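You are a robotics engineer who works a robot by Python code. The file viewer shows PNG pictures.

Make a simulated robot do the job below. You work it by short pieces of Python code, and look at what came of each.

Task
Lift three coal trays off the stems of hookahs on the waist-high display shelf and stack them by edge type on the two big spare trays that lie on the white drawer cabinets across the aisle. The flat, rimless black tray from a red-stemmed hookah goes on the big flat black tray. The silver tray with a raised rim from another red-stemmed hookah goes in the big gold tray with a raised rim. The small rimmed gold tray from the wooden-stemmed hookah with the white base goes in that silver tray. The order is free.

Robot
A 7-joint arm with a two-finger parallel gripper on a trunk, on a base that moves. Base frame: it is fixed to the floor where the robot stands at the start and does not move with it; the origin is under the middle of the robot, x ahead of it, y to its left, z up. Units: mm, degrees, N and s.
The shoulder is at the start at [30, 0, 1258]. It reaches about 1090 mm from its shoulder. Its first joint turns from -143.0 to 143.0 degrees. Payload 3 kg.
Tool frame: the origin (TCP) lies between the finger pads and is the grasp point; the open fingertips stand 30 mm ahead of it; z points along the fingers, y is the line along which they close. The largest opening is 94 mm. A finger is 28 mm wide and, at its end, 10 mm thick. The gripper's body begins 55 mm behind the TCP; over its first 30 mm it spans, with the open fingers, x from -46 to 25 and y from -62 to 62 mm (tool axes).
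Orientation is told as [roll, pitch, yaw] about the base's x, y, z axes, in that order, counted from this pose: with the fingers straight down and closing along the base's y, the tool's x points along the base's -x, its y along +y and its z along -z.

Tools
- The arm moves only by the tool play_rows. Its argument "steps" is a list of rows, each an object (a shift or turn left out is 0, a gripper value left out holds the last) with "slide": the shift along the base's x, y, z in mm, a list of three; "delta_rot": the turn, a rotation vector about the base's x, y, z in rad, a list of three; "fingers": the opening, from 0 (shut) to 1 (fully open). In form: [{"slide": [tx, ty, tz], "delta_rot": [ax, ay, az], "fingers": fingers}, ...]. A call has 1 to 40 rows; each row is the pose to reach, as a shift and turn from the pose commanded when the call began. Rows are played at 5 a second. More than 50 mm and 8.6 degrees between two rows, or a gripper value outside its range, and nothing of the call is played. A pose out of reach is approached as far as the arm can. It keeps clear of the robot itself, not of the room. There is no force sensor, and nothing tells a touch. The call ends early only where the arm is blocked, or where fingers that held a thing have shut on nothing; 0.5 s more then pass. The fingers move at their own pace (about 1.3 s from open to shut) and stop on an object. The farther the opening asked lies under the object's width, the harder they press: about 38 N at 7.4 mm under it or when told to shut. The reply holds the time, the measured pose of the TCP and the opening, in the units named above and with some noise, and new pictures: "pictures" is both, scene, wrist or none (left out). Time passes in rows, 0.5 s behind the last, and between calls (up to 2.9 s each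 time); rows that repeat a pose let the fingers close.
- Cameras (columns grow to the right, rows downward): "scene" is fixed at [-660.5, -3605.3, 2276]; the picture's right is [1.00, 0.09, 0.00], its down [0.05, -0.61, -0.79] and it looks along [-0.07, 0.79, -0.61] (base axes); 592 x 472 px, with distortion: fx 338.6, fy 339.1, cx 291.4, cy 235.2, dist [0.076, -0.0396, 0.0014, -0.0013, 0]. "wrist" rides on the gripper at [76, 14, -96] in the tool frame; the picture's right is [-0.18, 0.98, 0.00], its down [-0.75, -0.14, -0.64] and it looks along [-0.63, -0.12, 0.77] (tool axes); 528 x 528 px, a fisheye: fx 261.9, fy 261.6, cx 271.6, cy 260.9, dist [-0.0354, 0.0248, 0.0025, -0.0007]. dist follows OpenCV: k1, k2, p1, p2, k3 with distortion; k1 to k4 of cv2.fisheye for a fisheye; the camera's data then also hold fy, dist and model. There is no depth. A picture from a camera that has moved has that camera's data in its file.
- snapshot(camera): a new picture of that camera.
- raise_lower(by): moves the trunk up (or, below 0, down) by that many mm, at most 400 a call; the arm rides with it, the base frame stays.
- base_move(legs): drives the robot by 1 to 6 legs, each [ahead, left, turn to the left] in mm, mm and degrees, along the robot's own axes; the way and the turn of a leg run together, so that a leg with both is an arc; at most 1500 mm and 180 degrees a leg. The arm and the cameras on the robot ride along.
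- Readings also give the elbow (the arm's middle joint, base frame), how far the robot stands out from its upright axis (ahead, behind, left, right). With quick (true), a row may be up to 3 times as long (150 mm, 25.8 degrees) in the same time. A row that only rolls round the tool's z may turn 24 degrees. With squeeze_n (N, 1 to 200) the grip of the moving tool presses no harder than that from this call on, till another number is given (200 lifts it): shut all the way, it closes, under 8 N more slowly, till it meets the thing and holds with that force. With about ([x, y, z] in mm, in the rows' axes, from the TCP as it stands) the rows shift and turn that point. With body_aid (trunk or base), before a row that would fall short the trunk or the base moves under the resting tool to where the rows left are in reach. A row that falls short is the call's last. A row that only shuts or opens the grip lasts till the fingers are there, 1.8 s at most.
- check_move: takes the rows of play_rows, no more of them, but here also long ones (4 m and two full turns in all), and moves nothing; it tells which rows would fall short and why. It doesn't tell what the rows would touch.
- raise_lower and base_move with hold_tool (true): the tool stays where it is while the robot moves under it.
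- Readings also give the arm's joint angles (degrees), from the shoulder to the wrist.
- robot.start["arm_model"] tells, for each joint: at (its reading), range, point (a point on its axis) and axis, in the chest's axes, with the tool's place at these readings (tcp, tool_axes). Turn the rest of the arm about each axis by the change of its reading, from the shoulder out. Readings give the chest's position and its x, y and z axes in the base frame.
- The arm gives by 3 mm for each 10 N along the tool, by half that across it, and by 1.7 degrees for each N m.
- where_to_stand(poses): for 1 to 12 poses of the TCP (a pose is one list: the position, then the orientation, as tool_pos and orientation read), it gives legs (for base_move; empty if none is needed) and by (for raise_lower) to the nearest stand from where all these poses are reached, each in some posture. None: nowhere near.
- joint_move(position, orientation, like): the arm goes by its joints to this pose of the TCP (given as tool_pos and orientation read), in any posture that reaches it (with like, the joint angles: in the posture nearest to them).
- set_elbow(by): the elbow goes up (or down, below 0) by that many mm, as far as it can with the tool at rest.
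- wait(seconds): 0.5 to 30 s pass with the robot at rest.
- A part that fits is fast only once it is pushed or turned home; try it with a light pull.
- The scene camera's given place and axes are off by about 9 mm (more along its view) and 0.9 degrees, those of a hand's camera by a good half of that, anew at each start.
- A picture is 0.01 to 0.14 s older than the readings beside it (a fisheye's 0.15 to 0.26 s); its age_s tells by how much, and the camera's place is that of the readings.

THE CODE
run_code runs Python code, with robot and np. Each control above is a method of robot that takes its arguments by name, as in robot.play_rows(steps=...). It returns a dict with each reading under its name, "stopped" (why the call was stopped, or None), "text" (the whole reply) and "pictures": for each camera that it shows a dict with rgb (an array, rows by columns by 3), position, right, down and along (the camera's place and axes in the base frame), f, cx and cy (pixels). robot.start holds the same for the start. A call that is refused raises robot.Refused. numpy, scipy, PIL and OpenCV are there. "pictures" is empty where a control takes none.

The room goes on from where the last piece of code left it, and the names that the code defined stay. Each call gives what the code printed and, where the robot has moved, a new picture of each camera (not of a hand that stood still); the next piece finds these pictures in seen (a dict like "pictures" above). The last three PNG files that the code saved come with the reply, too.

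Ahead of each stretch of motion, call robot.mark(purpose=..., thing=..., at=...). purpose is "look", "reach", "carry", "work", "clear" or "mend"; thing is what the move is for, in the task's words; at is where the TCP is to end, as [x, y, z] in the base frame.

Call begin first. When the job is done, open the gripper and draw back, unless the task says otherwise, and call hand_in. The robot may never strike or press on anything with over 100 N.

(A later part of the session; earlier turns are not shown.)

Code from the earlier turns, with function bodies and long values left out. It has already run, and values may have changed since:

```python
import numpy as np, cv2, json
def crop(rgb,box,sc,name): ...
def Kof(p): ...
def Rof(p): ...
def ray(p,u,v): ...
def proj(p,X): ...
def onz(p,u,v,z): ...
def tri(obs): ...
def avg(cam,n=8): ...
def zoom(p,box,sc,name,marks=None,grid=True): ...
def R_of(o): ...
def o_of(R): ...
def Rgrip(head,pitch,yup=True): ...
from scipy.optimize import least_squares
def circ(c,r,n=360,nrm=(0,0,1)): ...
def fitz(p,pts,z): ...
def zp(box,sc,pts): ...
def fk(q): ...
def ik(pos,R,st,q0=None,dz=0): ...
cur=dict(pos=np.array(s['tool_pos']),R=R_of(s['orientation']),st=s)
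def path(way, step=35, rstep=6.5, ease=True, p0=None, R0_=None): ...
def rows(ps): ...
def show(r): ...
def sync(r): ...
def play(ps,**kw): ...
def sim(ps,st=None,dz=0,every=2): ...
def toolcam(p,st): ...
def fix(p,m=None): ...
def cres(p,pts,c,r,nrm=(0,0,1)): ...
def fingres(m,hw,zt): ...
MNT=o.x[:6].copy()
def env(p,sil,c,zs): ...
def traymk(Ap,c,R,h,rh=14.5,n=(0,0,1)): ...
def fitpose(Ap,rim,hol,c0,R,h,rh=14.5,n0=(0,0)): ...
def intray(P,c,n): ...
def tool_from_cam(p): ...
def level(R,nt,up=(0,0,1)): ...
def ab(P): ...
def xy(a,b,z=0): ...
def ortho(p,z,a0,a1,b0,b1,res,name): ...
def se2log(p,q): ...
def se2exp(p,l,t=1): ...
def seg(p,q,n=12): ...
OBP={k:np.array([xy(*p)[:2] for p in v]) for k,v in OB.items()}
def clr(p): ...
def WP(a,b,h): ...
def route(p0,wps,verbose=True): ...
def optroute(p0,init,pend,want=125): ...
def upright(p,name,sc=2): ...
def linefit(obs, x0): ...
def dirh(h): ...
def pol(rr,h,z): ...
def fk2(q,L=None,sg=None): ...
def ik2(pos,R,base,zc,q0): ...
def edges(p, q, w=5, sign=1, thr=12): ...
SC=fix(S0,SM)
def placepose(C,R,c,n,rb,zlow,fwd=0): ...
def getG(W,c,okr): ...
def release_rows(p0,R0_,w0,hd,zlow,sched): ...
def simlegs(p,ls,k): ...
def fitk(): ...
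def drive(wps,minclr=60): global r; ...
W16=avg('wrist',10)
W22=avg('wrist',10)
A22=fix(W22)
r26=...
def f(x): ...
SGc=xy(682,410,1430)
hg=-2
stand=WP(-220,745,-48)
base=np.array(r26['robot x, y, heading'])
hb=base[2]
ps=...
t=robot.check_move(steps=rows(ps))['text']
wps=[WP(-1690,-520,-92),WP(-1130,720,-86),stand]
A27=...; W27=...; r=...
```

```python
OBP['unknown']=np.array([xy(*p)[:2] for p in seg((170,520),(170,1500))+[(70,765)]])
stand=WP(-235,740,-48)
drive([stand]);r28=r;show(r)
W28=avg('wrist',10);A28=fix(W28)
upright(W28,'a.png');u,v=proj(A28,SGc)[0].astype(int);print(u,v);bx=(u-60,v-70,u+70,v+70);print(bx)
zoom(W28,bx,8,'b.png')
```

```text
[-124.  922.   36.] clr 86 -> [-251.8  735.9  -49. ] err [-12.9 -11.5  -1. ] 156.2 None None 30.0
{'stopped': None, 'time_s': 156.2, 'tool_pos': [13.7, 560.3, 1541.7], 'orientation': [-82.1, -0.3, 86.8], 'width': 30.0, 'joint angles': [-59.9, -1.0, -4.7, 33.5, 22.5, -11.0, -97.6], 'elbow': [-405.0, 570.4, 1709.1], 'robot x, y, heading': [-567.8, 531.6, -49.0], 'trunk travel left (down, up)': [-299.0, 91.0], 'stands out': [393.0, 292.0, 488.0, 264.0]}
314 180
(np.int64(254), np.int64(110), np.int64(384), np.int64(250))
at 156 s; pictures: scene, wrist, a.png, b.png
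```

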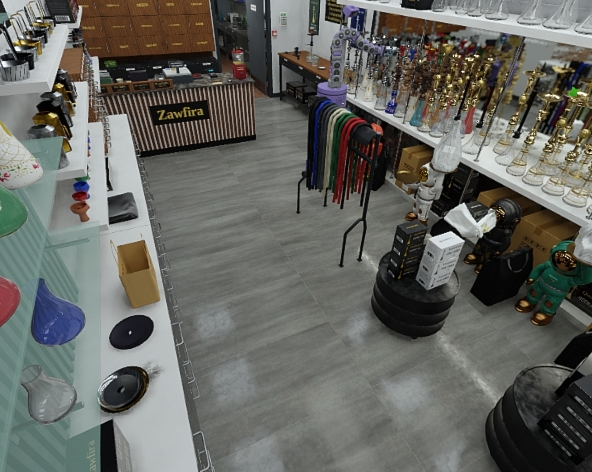

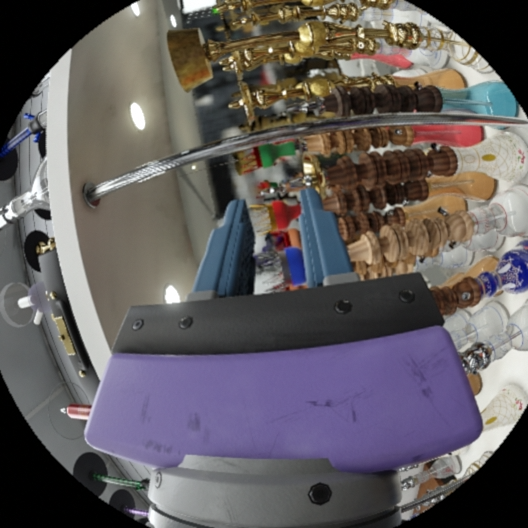

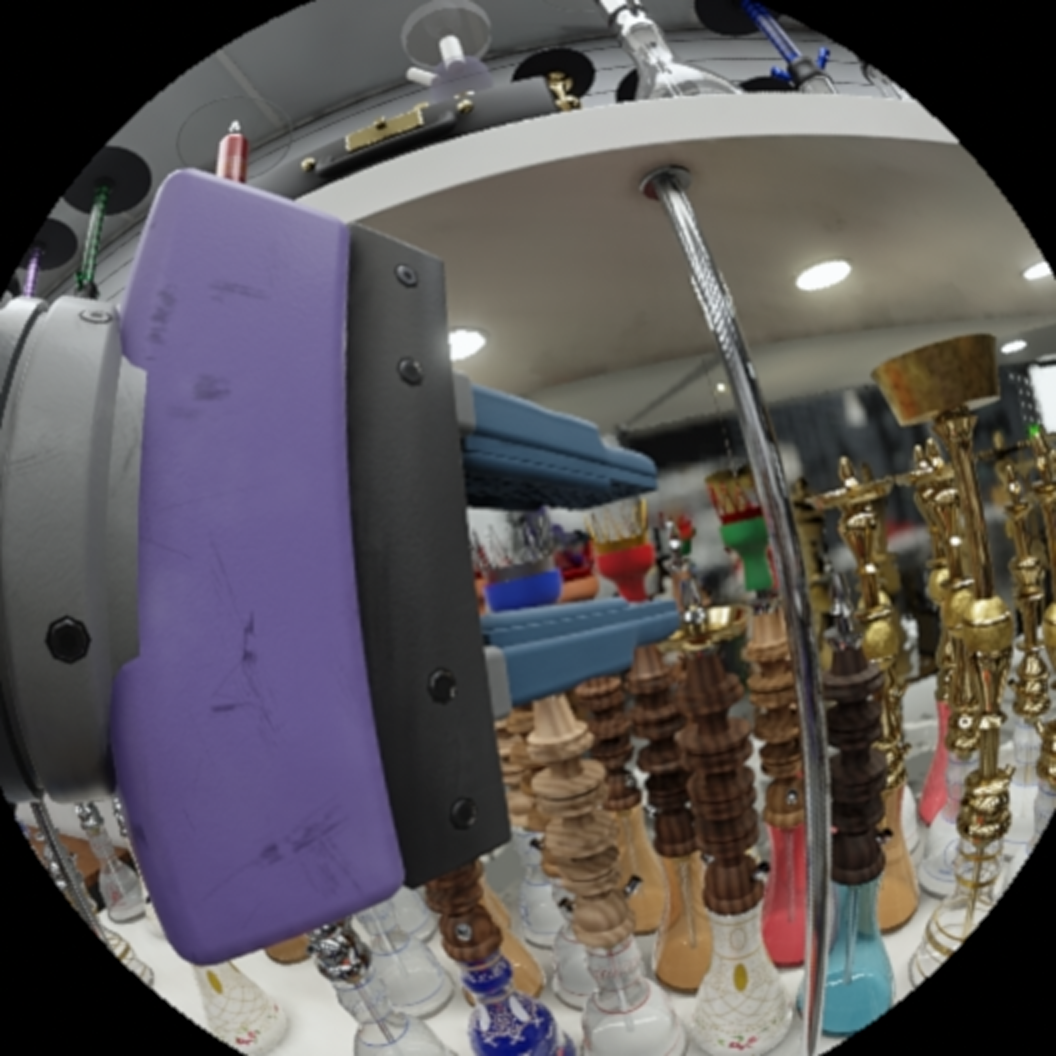

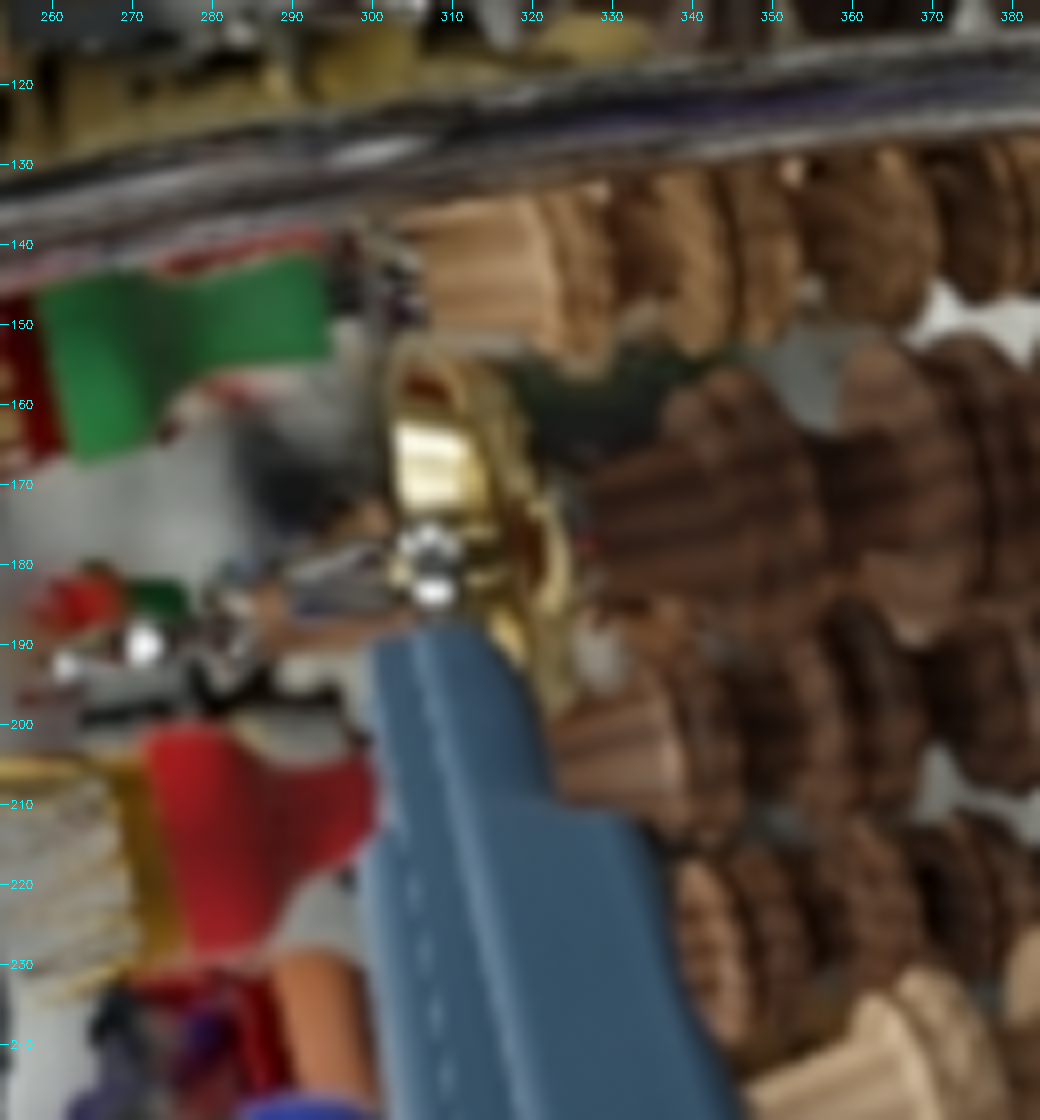

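```python
A16=fix(W16)
P=tri([(A28,91,194.5),(A22,180,228.5),(A16,165.5,266)]);print('pole top',ab(P[0]),P[1])
P=tri([(A28,312,179.5),(A22,329.8,230),(SC,423,60.8)]);print('tray',ab(P[0]),P[1]);TG=P[0]
P=tri([(A28,293,264),(SC,412.5,51)]);print('blue bowl',ab(P[0]),P[1]);BL=P[0];print('bowl r',np.linalg.norm(BL-A28['position'])*19/262)
P=tri([(A28,472,223),(A22,447.5,268.5)]);print('left neck',ab(P[0]),P[1])
P=tri([(A28,322,104),(A22,340,176)]);print('teal top',ab(P[0]),P[1])
POLE=xy(544,347);print('pole check',proj(A28,POLE+[0,0,1450]),proj(A28,POLE+[0,0,1520]),'r',np.linalg.norm(POLE+[0,0,1500]-A28['position'])*5.7/262)
print('tray R',np.linalg.norm(TG-A28['position'])*27/262)
base=np.array(r28['robot x, y, heading']);print('line',np.degrees(np.arctan2(*(TG[:2]-base[:2])[::-1])),np.linalg.norm(TG[:2]-base[:2]))
for h in (4,1,-2,-5):
    d=dirh(h);rt=dirh(h-90);print(h,'pole',round((POLE-TG)@d),round((POLE-TG)@rt),'bowl',round((BL-TG)@d),round((BL-TG)@rt))
for h in (1,-2):
    R=Rgrip(h,0,False);c=np.r_[TG[:2],1428]
    print(h,robot.check_move(steps=rows(path([(c-200*dirh(h)+[0,0,50],Rgrip(h,8,False)),(c-115*dirh(h)+[0,0,22],Rgrip(h,8,False)),(c-58*dirh(h),R),(c-58*dirh(h)+[0,0,95],R),(c-250*dirh(h)+[0,0,100],R)])))['text'])
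```

```text
pole top [ 530.   341.  1831.9] [3.5, 3.7, 0.6]
tray [ 687.2  405.7 1435.7] [1.8, 1.4, 0.9]
blue bowl [ 648.7  564.3 1512.2] [4.2, 4.2]
bowl r 37.12528947442393
left neck [ 615.1  564.7 1086.6] [1.3, 1.3]
teal top [ 637.9  257.1 1384.1] [3.1, 3.1]
pole check [[307.5 132. ]] [[264.3 140.3]] r 9.177783787220074
tray R 57.424015515152476
line 8.625329801279308 995.3355277682521
4 pole -107 112 bowl -100 -129
1 pole -101 117 bowl -106 -124
-2 pole -95 122 bowl -113 -118
-5 pole -88 127 bowl -119 -112
1 every row is in reach
-2 would fall short: row 15, 20 (row 15: joint 7 at its end (1 is at the shoulder); short by 11.0 mm and 0.0 degrees; the last pose is in reach with the trunk moved by 50.0 mm; with body_aid the robot looks for a place from which the rows are in reach)
at 156 s; pictures: scene, wrist
```

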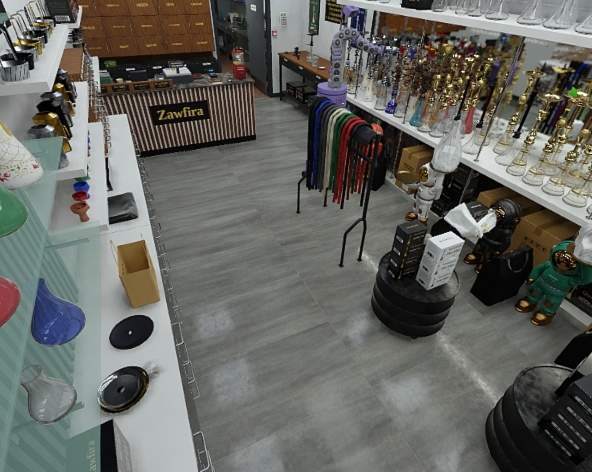

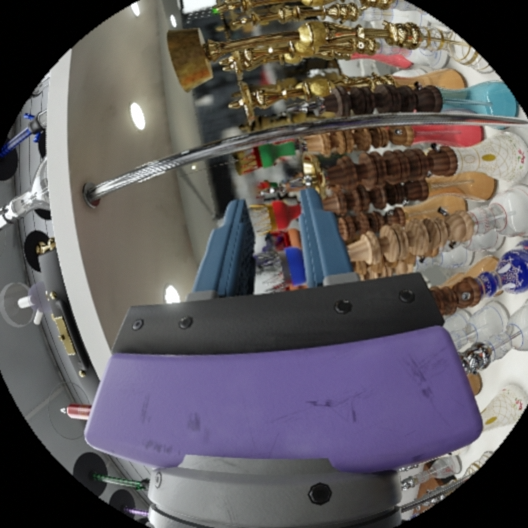

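```python
hg=1.5;c=np.r_[TG[:2],1428]
Rq=Rgrip(hg,8,False)
r=play(path([(c-230*dirh(hg)+[0,0,55],Rq,0.42),(c-135*dirh(hg)+[0,0,25],Rq,0.42)],step=34)+[(c-135*dirh(hg)+[0,0,25],Rq,None)]);r29=r
W29=avg('wrist',10);A29=fix(W29)
upright(W29,'a.png');u,v=proj(A29,c)[0].astype(int);bx=(int(u-75),int(v-80),int(u+50),int(v+80));print(bx)
zoom(W29,bx,8,'b.png');zoom(W29,bx,8,'c.png',traymk(A29,TG-[0,0,13],57.4,13))
```

```text
{'stopped': "stopped in row 4: the arm was blocked (arm near the robot's body); the commanded pose is now the measured one", 'time_s': 157.2, 'tool_pos': [46.9, 583.2, 1530.9], 'orientation': [-81.5, -0.2, 87.3], 'width': 38.9, 'joint angles': [-60.6, 1.2, -6.6, 31.9, 24.4, -10.6, -95.2], 'elbow': [-372.1, 590.4, 1699.8], 'robot x, y, heading': [-567.8, 531.6, -49.0], 'trunk travel left (down, up)': [-299.0, 91.0], 'stands out': [399.0, 292.0, 528.0, 264.0]}
err [-234.4  -94.1   77.9] [ 0.2  0.5 -4.2]
time_s: 157.2
tool_pos: [46.9, 583.2, 1530.9]
orientation: [-81.5, -0.2, 87.3]
width: 38.9
joint angles: [-60.6, 1.2, -6.6, 31.9, 24.4, -10.6, -95.2]
elbow: [-372.1, 590.4, 1699.8]
joints allow a turn about the tool's z of: [340.0, 0.0]
trunk travel left (down, up): [-299.0, 91.0]
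robot x, y, heading: [-567.8, 531.6, -49.0]
stands out: [399.0, 292.0, 528.0, 264.0]
chest position: [-563.1, 535.2, 1293.1]
chest axes: [[0.6566, -0.7543, -0.0008], [0.7542, 0.6566, -0.0022], [0.0022, 0.0008, 1.0]]
stopped in row 4: the arm was blocked (arm near the robot's body); the commanded pose is now the measured one
(235, 93, 360, 253)
at 157 s; pictures: scene, wrist, a.png, b.png, c.png
```

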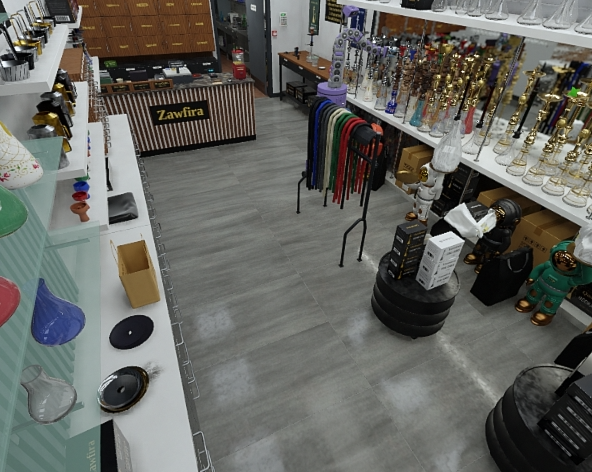

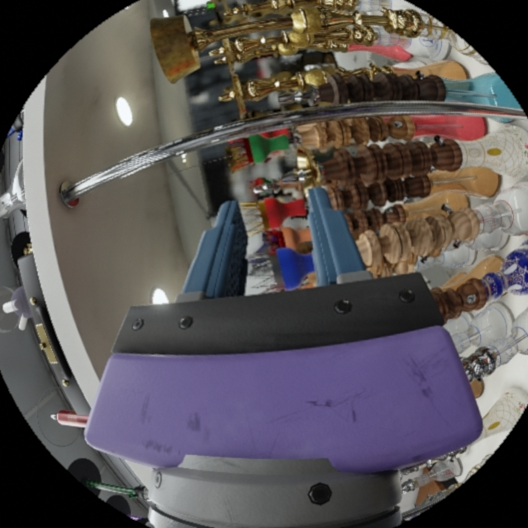

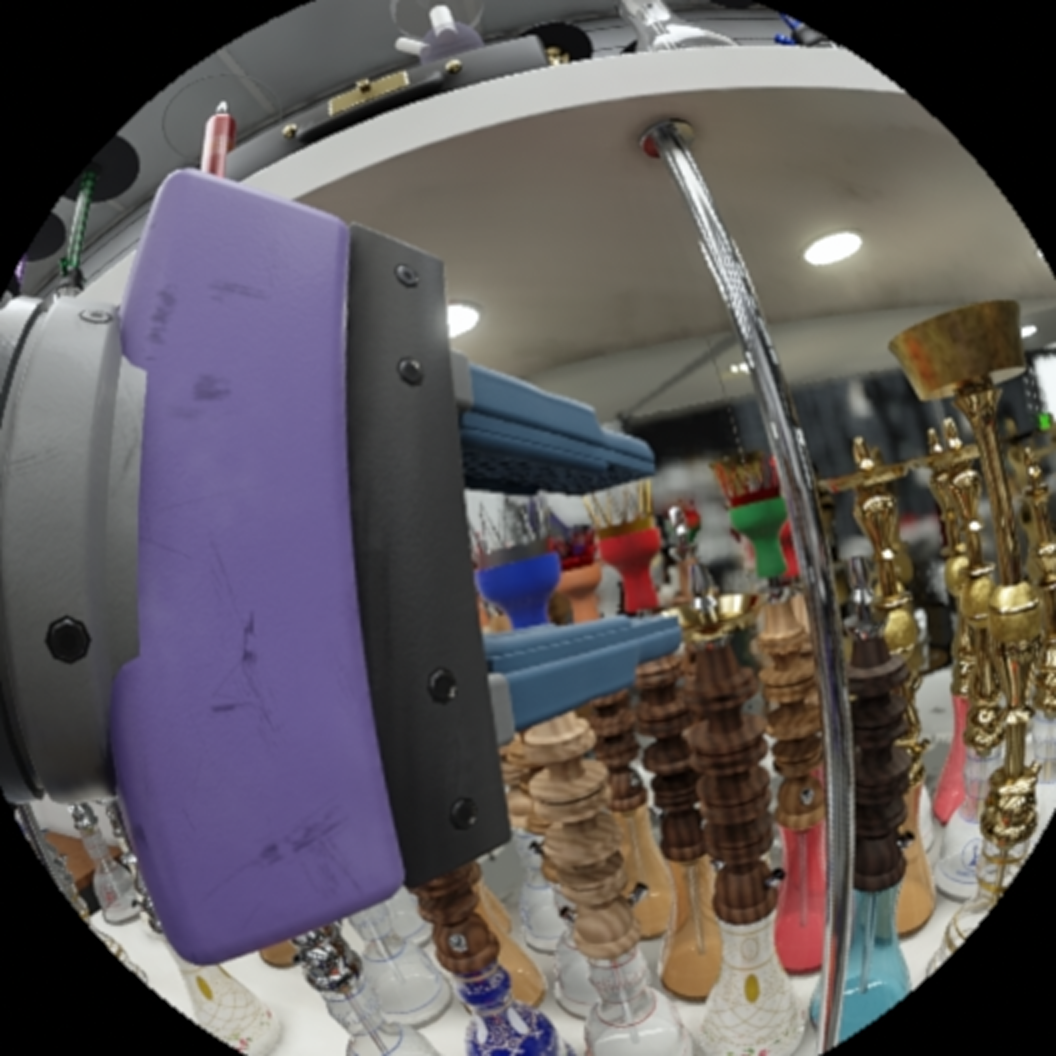

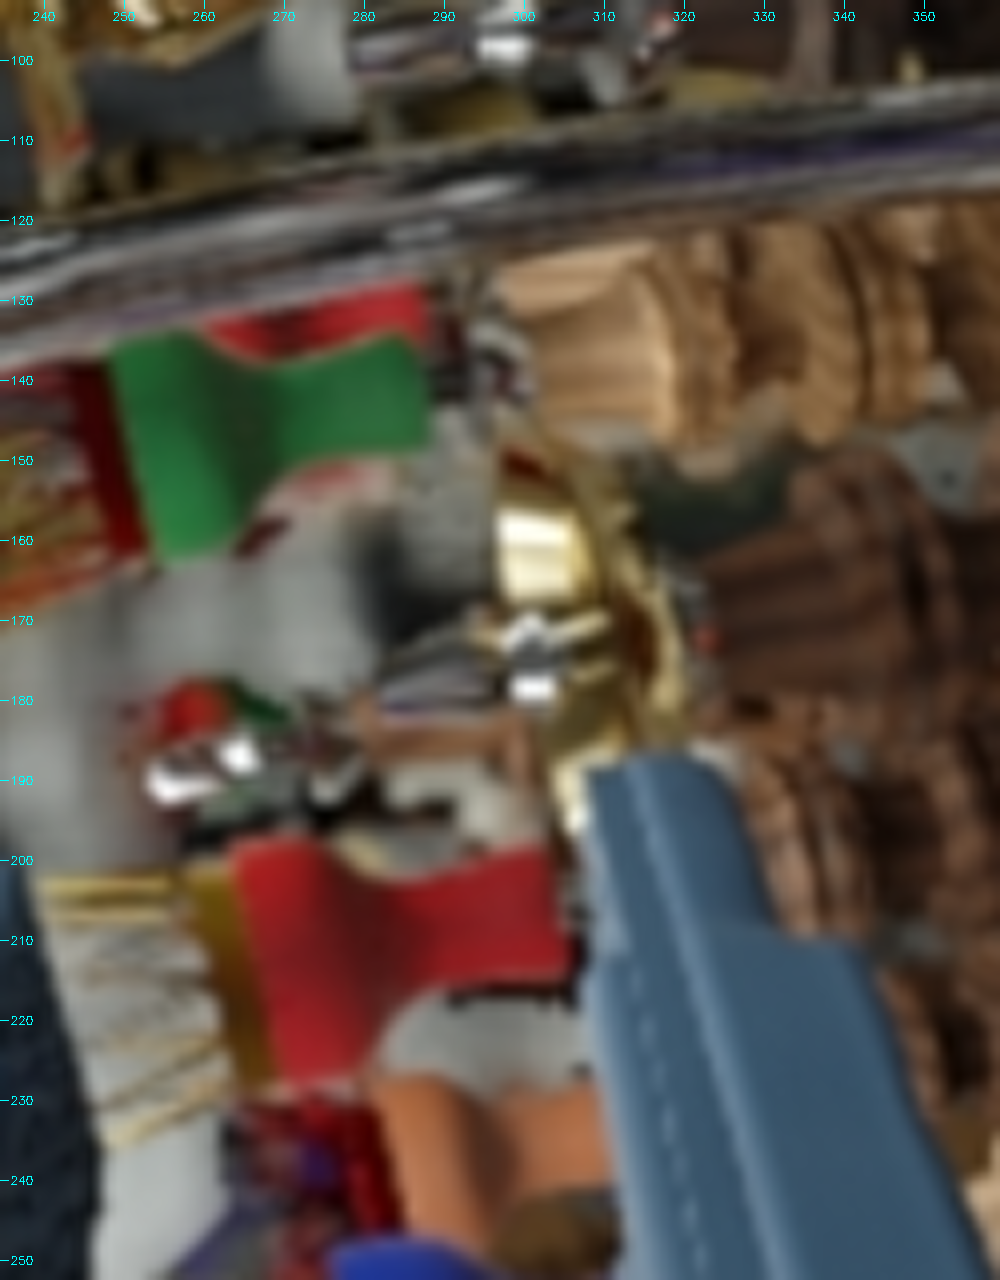

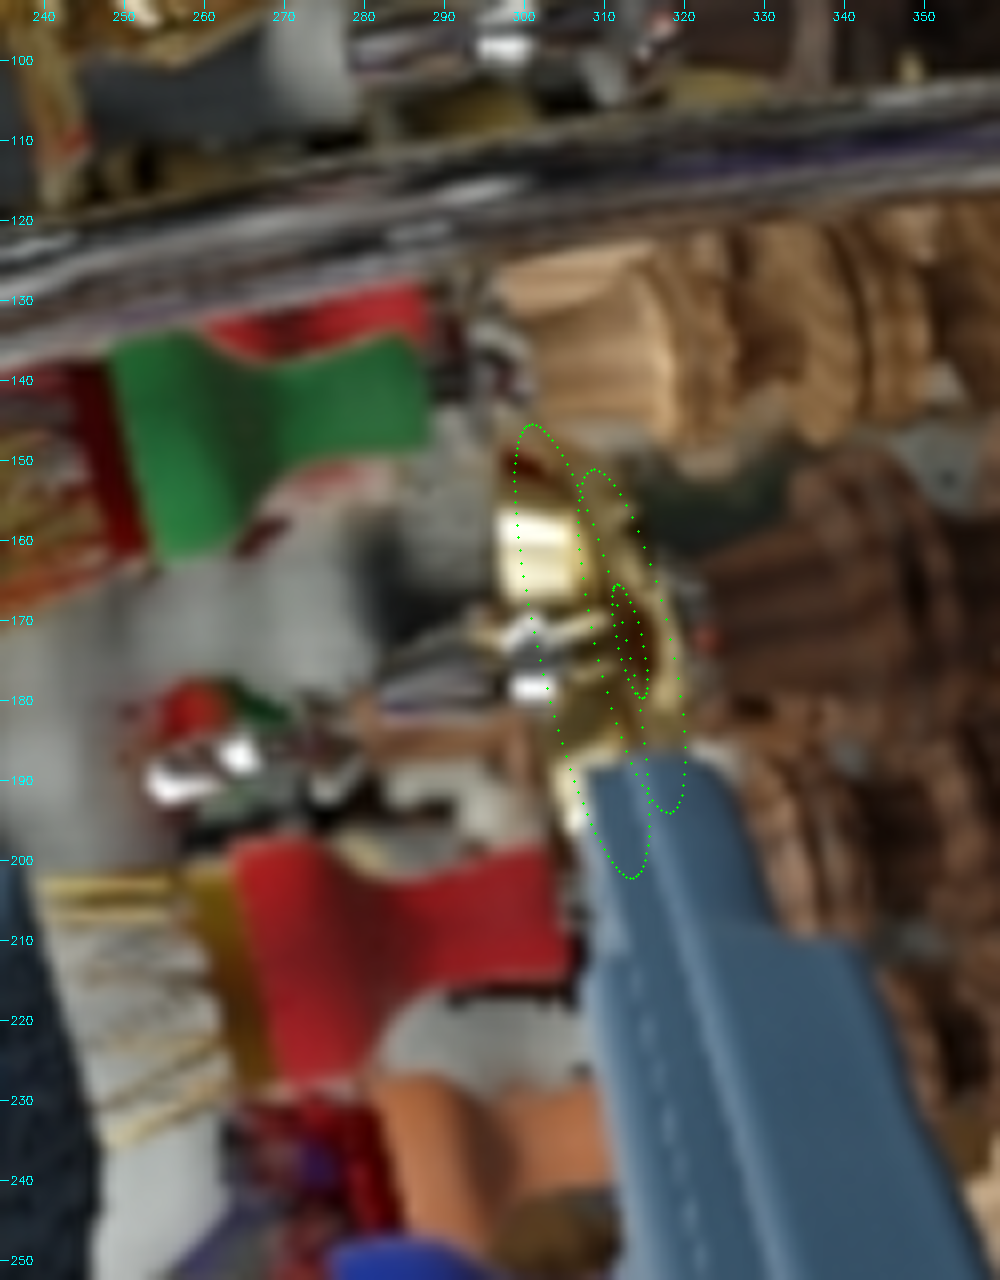

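```python
robot.mark(purpose='mend',thing='small rimmed gold tray',at=list(cur['pos']))
lg=route(r29['robot x, y, heading'],[WP(-240,745,-24)])
r=robot.base_move(legs=lg,hold_tool=True);print(r['text']);sync(r);r30=r
print(ab(r['robot x, y, heading']))
R=Rgrip(hg,0,False)
way=[(c-230*dirh(hg)+[0,0,55],Rq,0.42),(c-135*dirh(hg)+[0,0,25],Rq,0.42)]
print(robot.check_move(steps=rows(path(way+[(c-58*dirh(hg),R),(c-58*dirh(hg)+[0,0,95],R),(c-250*dirh(hg)+[0,0,100],R)])))['text'])
```

```text
[-3. 15. 25.] {'unknown': 41}
time_s: 161.4
tool_pos: [49.8, 580.8, 1530.3]
orientation: [-81.7, -0.2, 87.2]
width: 38.9
joint angles: [-33.5, 0.3, -3.2, 32.8, 19.8, -11.4, -98.0]
elbow: [-367.9, 583.4, 1704.5]
trunk travel left (down, up): [-299.0, 91.0]
robot x, y, heading: [-562.1, 545.0, -24.4]
stands out: [577.0, 293.0, 306.0, 264.0]
chest position: [-558.0, 548.3, 1292.2]
chest axes: [[0.9111, -0.4121, -0.0012], [0.4121, 0.9111, -0.0018], [0.0019, 0.0011, 1.0]]
[-240.4  745.1  -24.4]
every row is in reach
at 161 s; pictures: scene, wrist
```

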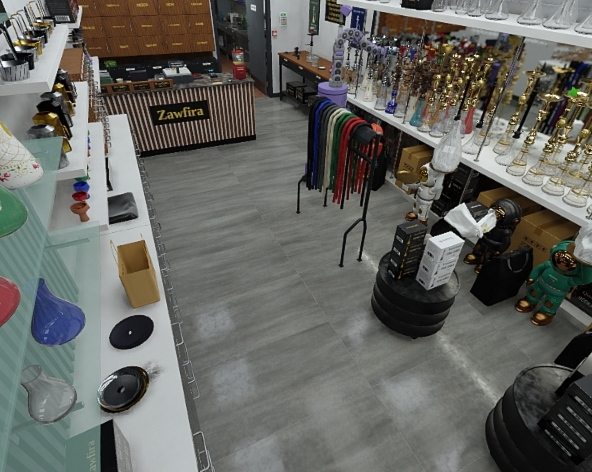

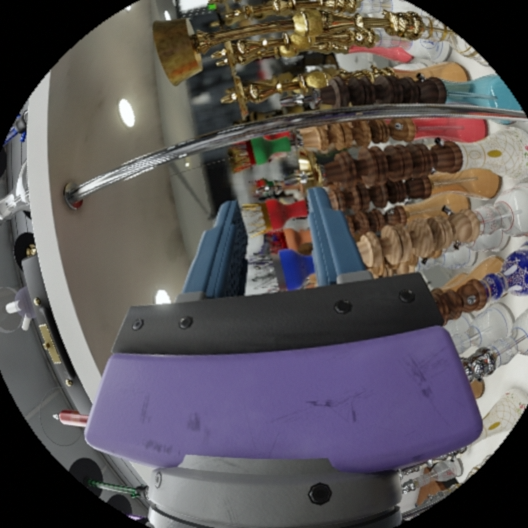

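```python
robot.mark(purpose='reach',thing='small rimmed gold tray',at=list(c-58*dirh(hg)))
r=play(path(way,step=34));r31=r
W31=avg('wrist',10);A31=fix(W31)
upright(W31,'a.png');u,v=proj(A31,c)[0].astype(int);bx=(int(u-75),int(v-80),int(u+50),int(v+80));print(bx)
zoom(W31,bx,8,'b.png');zoom(W31,bx,8,'c.png',traymk(A31,TG-[0,0,13],57.4,13))
```

```text
{'stopped': None, 'time_s': 164.5, 'tool_pos': [279.8, 677.4, 1452.6], 'orientation': [-82.1, -0.3, 91.4], 'width': 38.9, 'joint angles': [-26.4, 14.6, -10.4, 18.4, 36.8, -7.1, -107.2], 'elbow': [-160.2, 645.9, 1588.5], 'robot x, y, heading': [-562.0, 545.0, -24.4], 'trunk travel left (down, up)': [-299.0, 91.0], 'stands out': [747.0, 292.0, 491.0, 264.0]}
err [-1.5  0.1 -0.4] [ 0.3 -0.1 -0.1]
(205, 76, 330, 236)
at 164 s; pictures: scene, wrist, a.png, b.png, c.png
```

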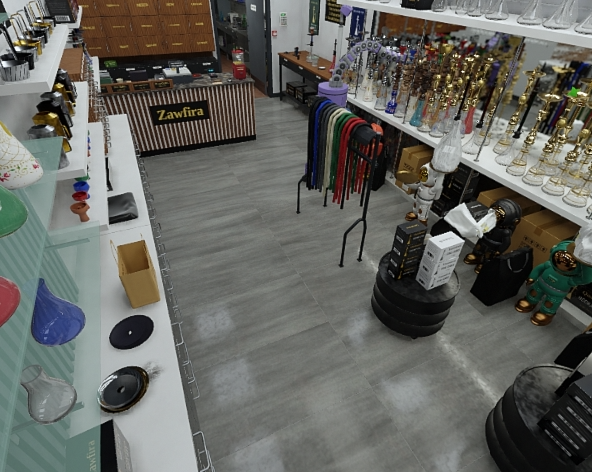

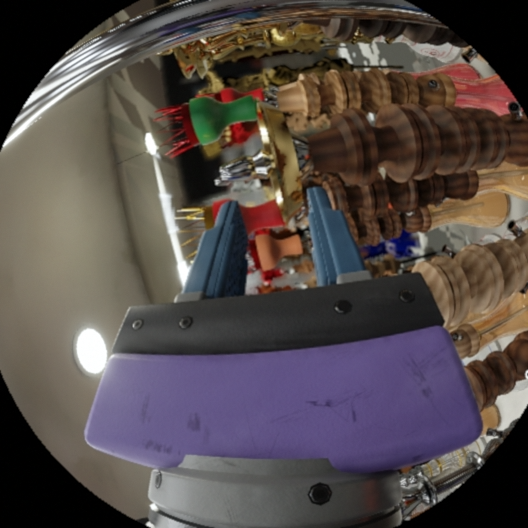

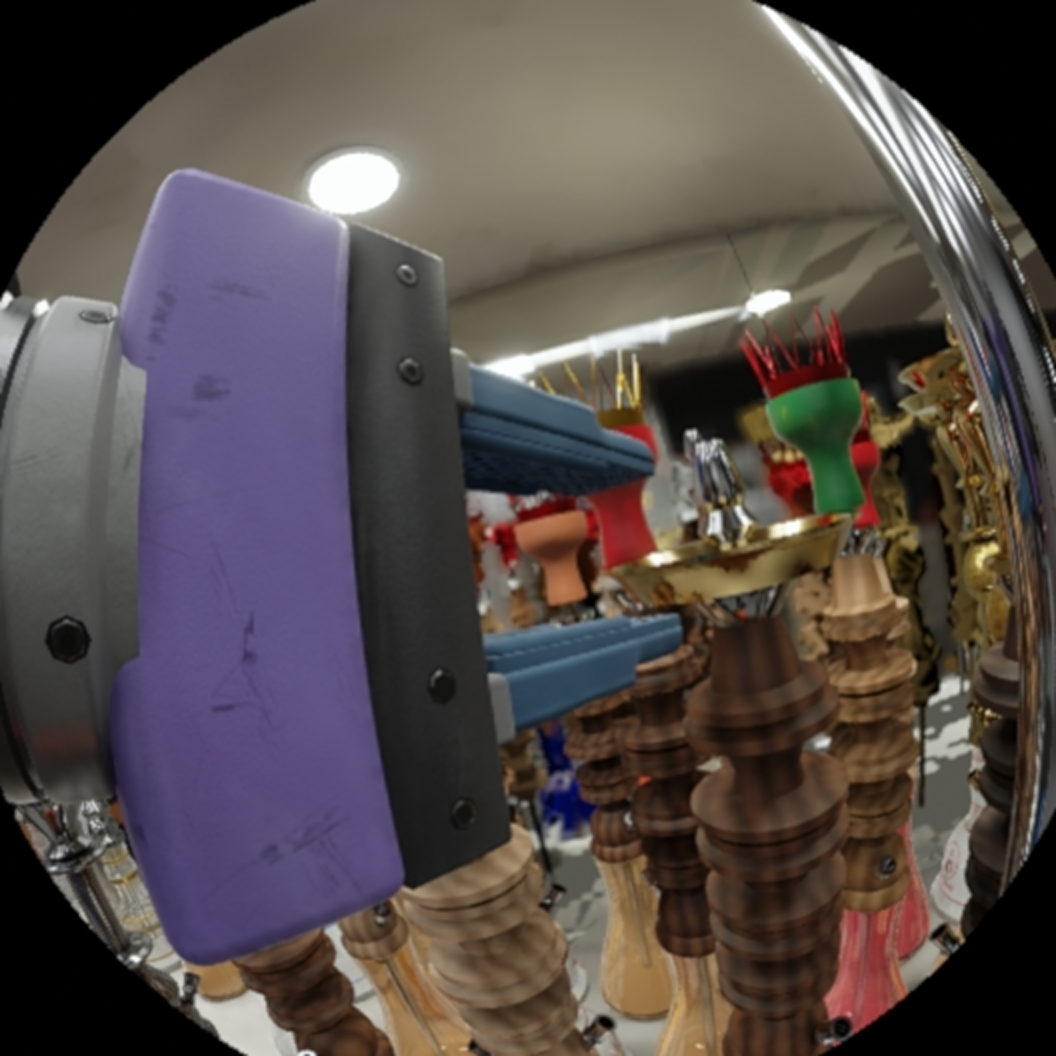

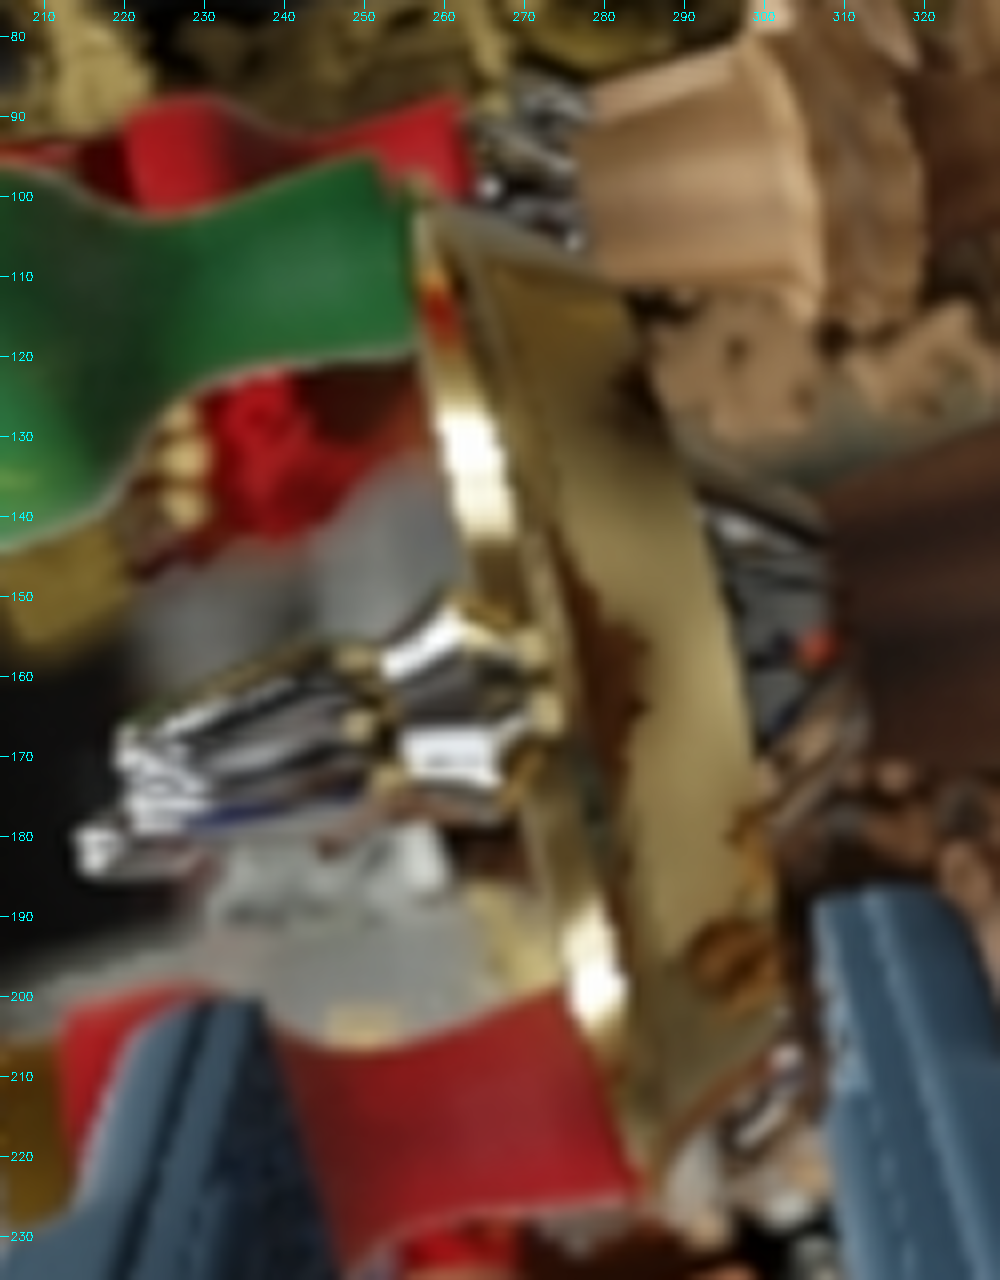

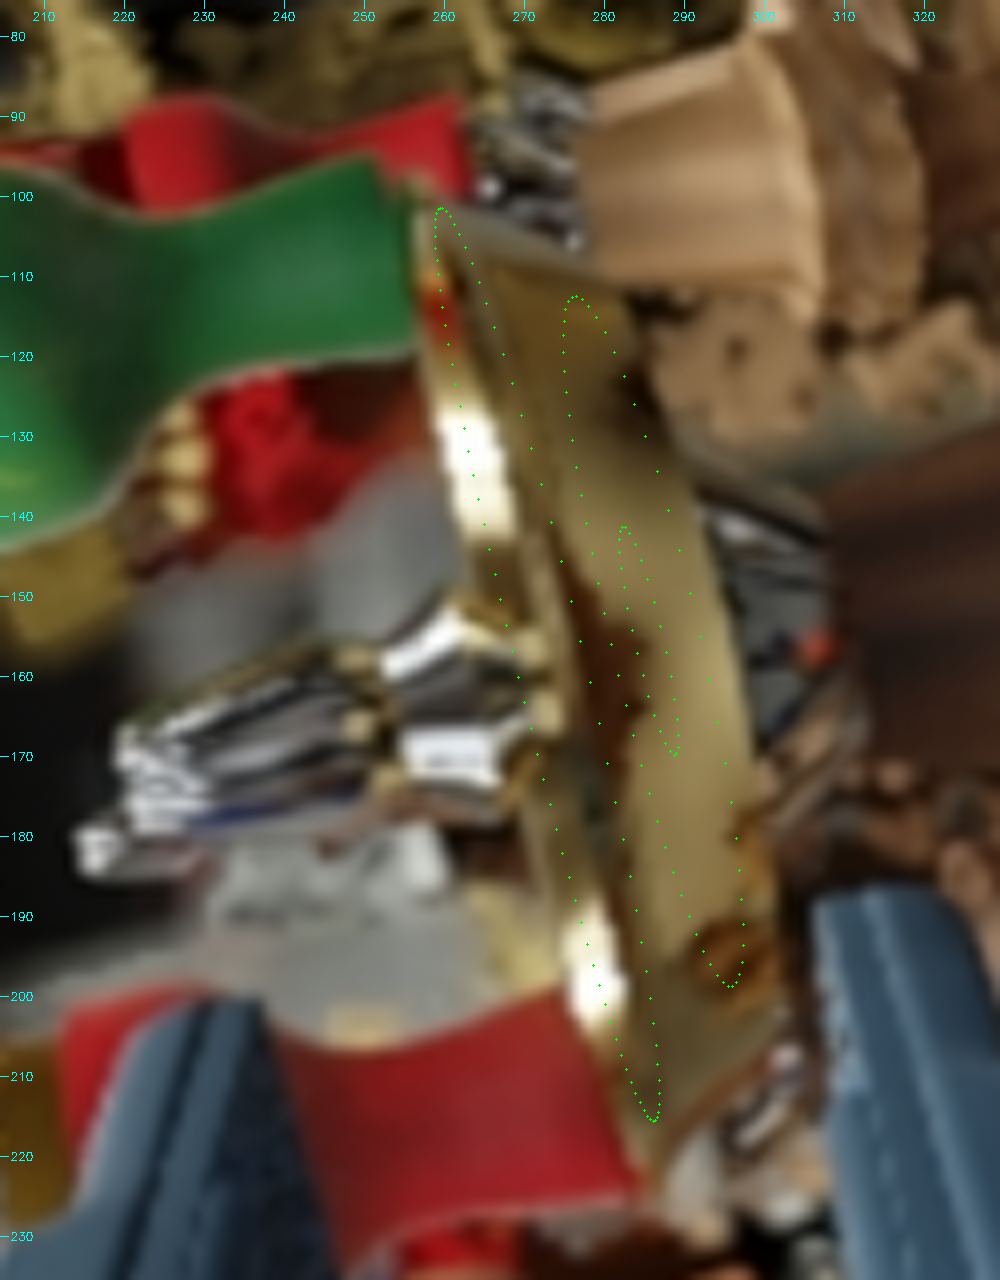

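```python
b=(205,76)
top31=zp(b,8,[(412,175),(412,260),(422,370),(445,480),(470,595),(520,820),(550,950),(590,1070),(630,1170),(655,1205),(470,330),(510,480),(545,640),(580,800),(615,940),(640,1080)])
bot31=zp(b,8,[(625,295),(660,400),(700,520),(735,650),(765,800),(785,940),(790,1020)])
barb=[(W31,zp(b,8,[(478,712)])[0]),(W29,(301.4,174.7)),(W28,(307.6,180.2)),(W22,(327.6,232.1))]
bext31=zp(b,8,[(455,603),(500,822)])
def f(x):
    cx,cy,zt,R,zb,rb,zbarb,rbarb=x[:8];e=x[8:].reshape(4,6);out=[e[:,:3].ravel()/1,e[:,3:].ravel()/.2,[(rbarb-12.5)/.5]]
    As=[fix(W,MNT+ei) for (W,_),ei in zip(barb,e)]
    for Ax,(W,uv) in zip(As,barb): out.append(proj(Ax,[cx,cy,zbarb])[0]-uv)
    out+=[cres(As[0],top31,[cx,cy,zt],R),cres(As[0],bot31,[cx,cy,zb],rb),cres(As[0],bext31,[cx,cy,zbarb],rbarb)]
    out+=[cres(As[1],zp((235,93),8,[(515,420),(496,540),(565,820)]),[cx,cy,zt],R),cres(As[2],zp((254,110),8,[(410,335),(392,440)]),[cx,cy,zt],R),cres(As[3],zp((280,150),7,[(328,428),(370,695)]),[cx,cy,zt],R)*.5]
    return np.concatenate(out)
o=least_squares(f,np.r_[TG[:2],1437,60,1420,47,1443,12.5,np.zeros(24)]);print(o.x[:8],np.sqrt(np.diag(np.linalg.inv(o.jac.T@o.jac)))[:8]);print(o.fun[24:]);XS=o.x[:8]
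zoom(W31,(205,76,330,236),8,'c.png',list(proj(A31,circ(XS[:3],XS[3],90)))+list(proj(A31,circ([*XS[:2],XS[4]],XS[5],60)))+list(proj(A31,circ([*XS[:2],XS[6]],XS[7],20)))+list(proj(A31,circ([*XS[:2],XS[4]],23,30))))
def az(p,u,v): d=ray(p,u,v);return np.degrees(np.arctan2(d[1],d[0]))
print('pole left edge az',[az(A31,Y/2,527-X_/2) for X_,Y in [(760,8),(860,135),(945,290),(995,450),(1018,650)]],A31['position'])
for P in (xy(544,347),xy(530,341)):
    d=P[:2]-A31['position'][:2];print(np.degrees(np.arctan2(d[1],d[0])),np.degrees(9/np.linalg.norm(d)),np.linalg.norm(d))
print('valve',tri([(A31,514,106),(fix(W29),438,139),(A28,435,145)]))
zoom(W31,(200,0,460,60),5,'b.png')
print('tip z',[onz(A31,220,173,z)[:2] for z in (1478,1480,1482)])
```

```text
[ 402.2  678.9 1440.6   62.2 1424.2   54.1 1445.8   12.7] [9.6 3.9 1.4 2.5 2.5 9.1 1.4 0.5]
[ 0.4 -0.2 -0.3  0.7  1.1  0.3  0.6 -0.2  0.2  0.8 -0.8  0.3  0.3  0.3
  0.7  1.1  0.2 -0.9  0.2  0.6  0.3 -0.4 -0.6  0.1  0.2  0.1 -0.5 -0.1
  0.2  0.2  0.2  0.   0.4  0.7 -1.   0.  -0.2 -0.3 -0.1  0.2 -0.3]
pole left edge az [np.float64(-10.75916247951385), np.float64(-11.36028062209743), np.float64(-11.777597301071246), np.float64(-11.557603530007317), np.float64(-11.092883676150231)] [ 175.   599.  1453.1]
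-14.642662067428303 3.5029297708998377 147.2087793199682
-20.272759457686497 3.6401800506672366 141.65838184933222
valve (array([ 382.4,  630.8, 1140.1]), [0.5, 2.0, 1.8])
tip z [array([347.9, 658.9]), array([361.7, 663.7]), array([375.6, 668.5])]
at 164 s; pictures: c.png, b.png
```

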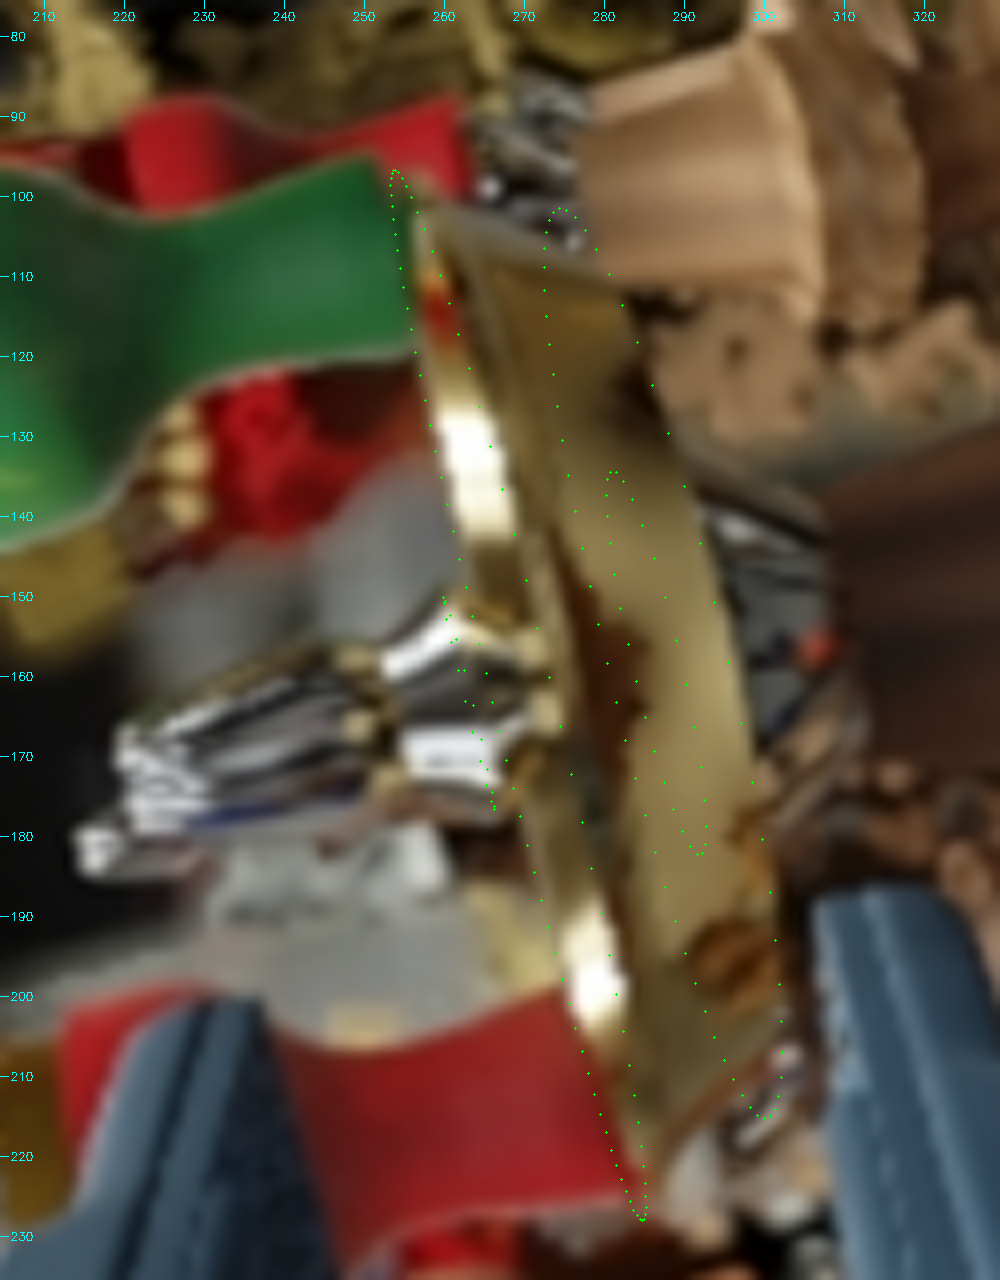

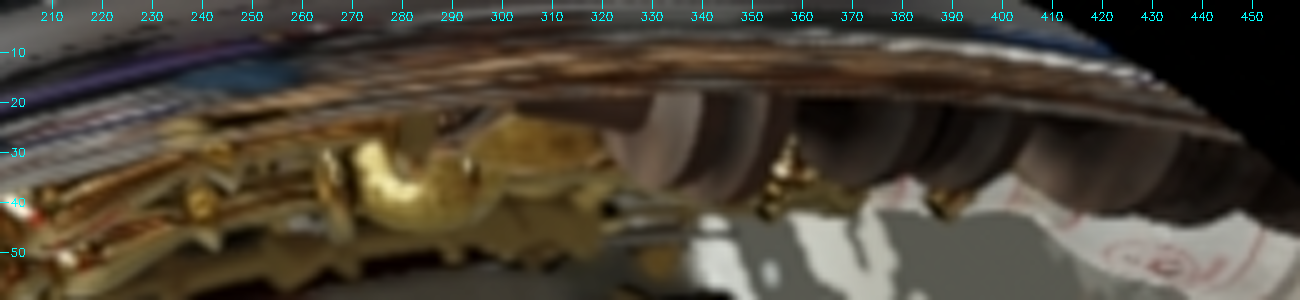

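```python
Rs=Rgrip(hg,0,False);Cs=np.array([408.,680.8,1431.5])
p=Cs-74*dirh(hg)
r=play(path([(Cs-100*dirh(hg)+[0,0,2],Rs),(p,Rs)],step=16)+[(p,Rs,None)]);r32=r
W32=avg('wrist',10);A32=fix(W32)
bx=(195,85,335,285)
zoom(W32,bx,7,'b.png');zoom(W32,bx,7,'c.png',list(proj(A32,circ(XS[:3],XS[3],90)))+list(proj(A32,circ([*XS[:2],1423],48,60)))+list(proj(A32,circ([*XS[:2],XS[6]],XS[7],20))))
```

```text
{'stopped': None, 'time_s': 166.2, 'tool_pos': [332.0, 677.4, 1432.2], 'orientation': [-89.7, -0.3, 91.2], 'width': 38.9, 'joint angles': [-25.0, 18.9, -9.8, 14.8, 34.2, -9.6, -109.3], 'elbow': [-111.1, 630.5, 1527.0], 'robot x, y, heading': [-562.0, 545.0, -24.4], 'trunk travel left (down, up)': [-299.0, 91.0], 'stands out': [792.0, 292.0, 512.0, 264.0]}
err [-2.  -1.5  0.7] [ 0.3  0.3 -0.3]
at 166 s; pictures: scene, wrist, b.png, c.png
```

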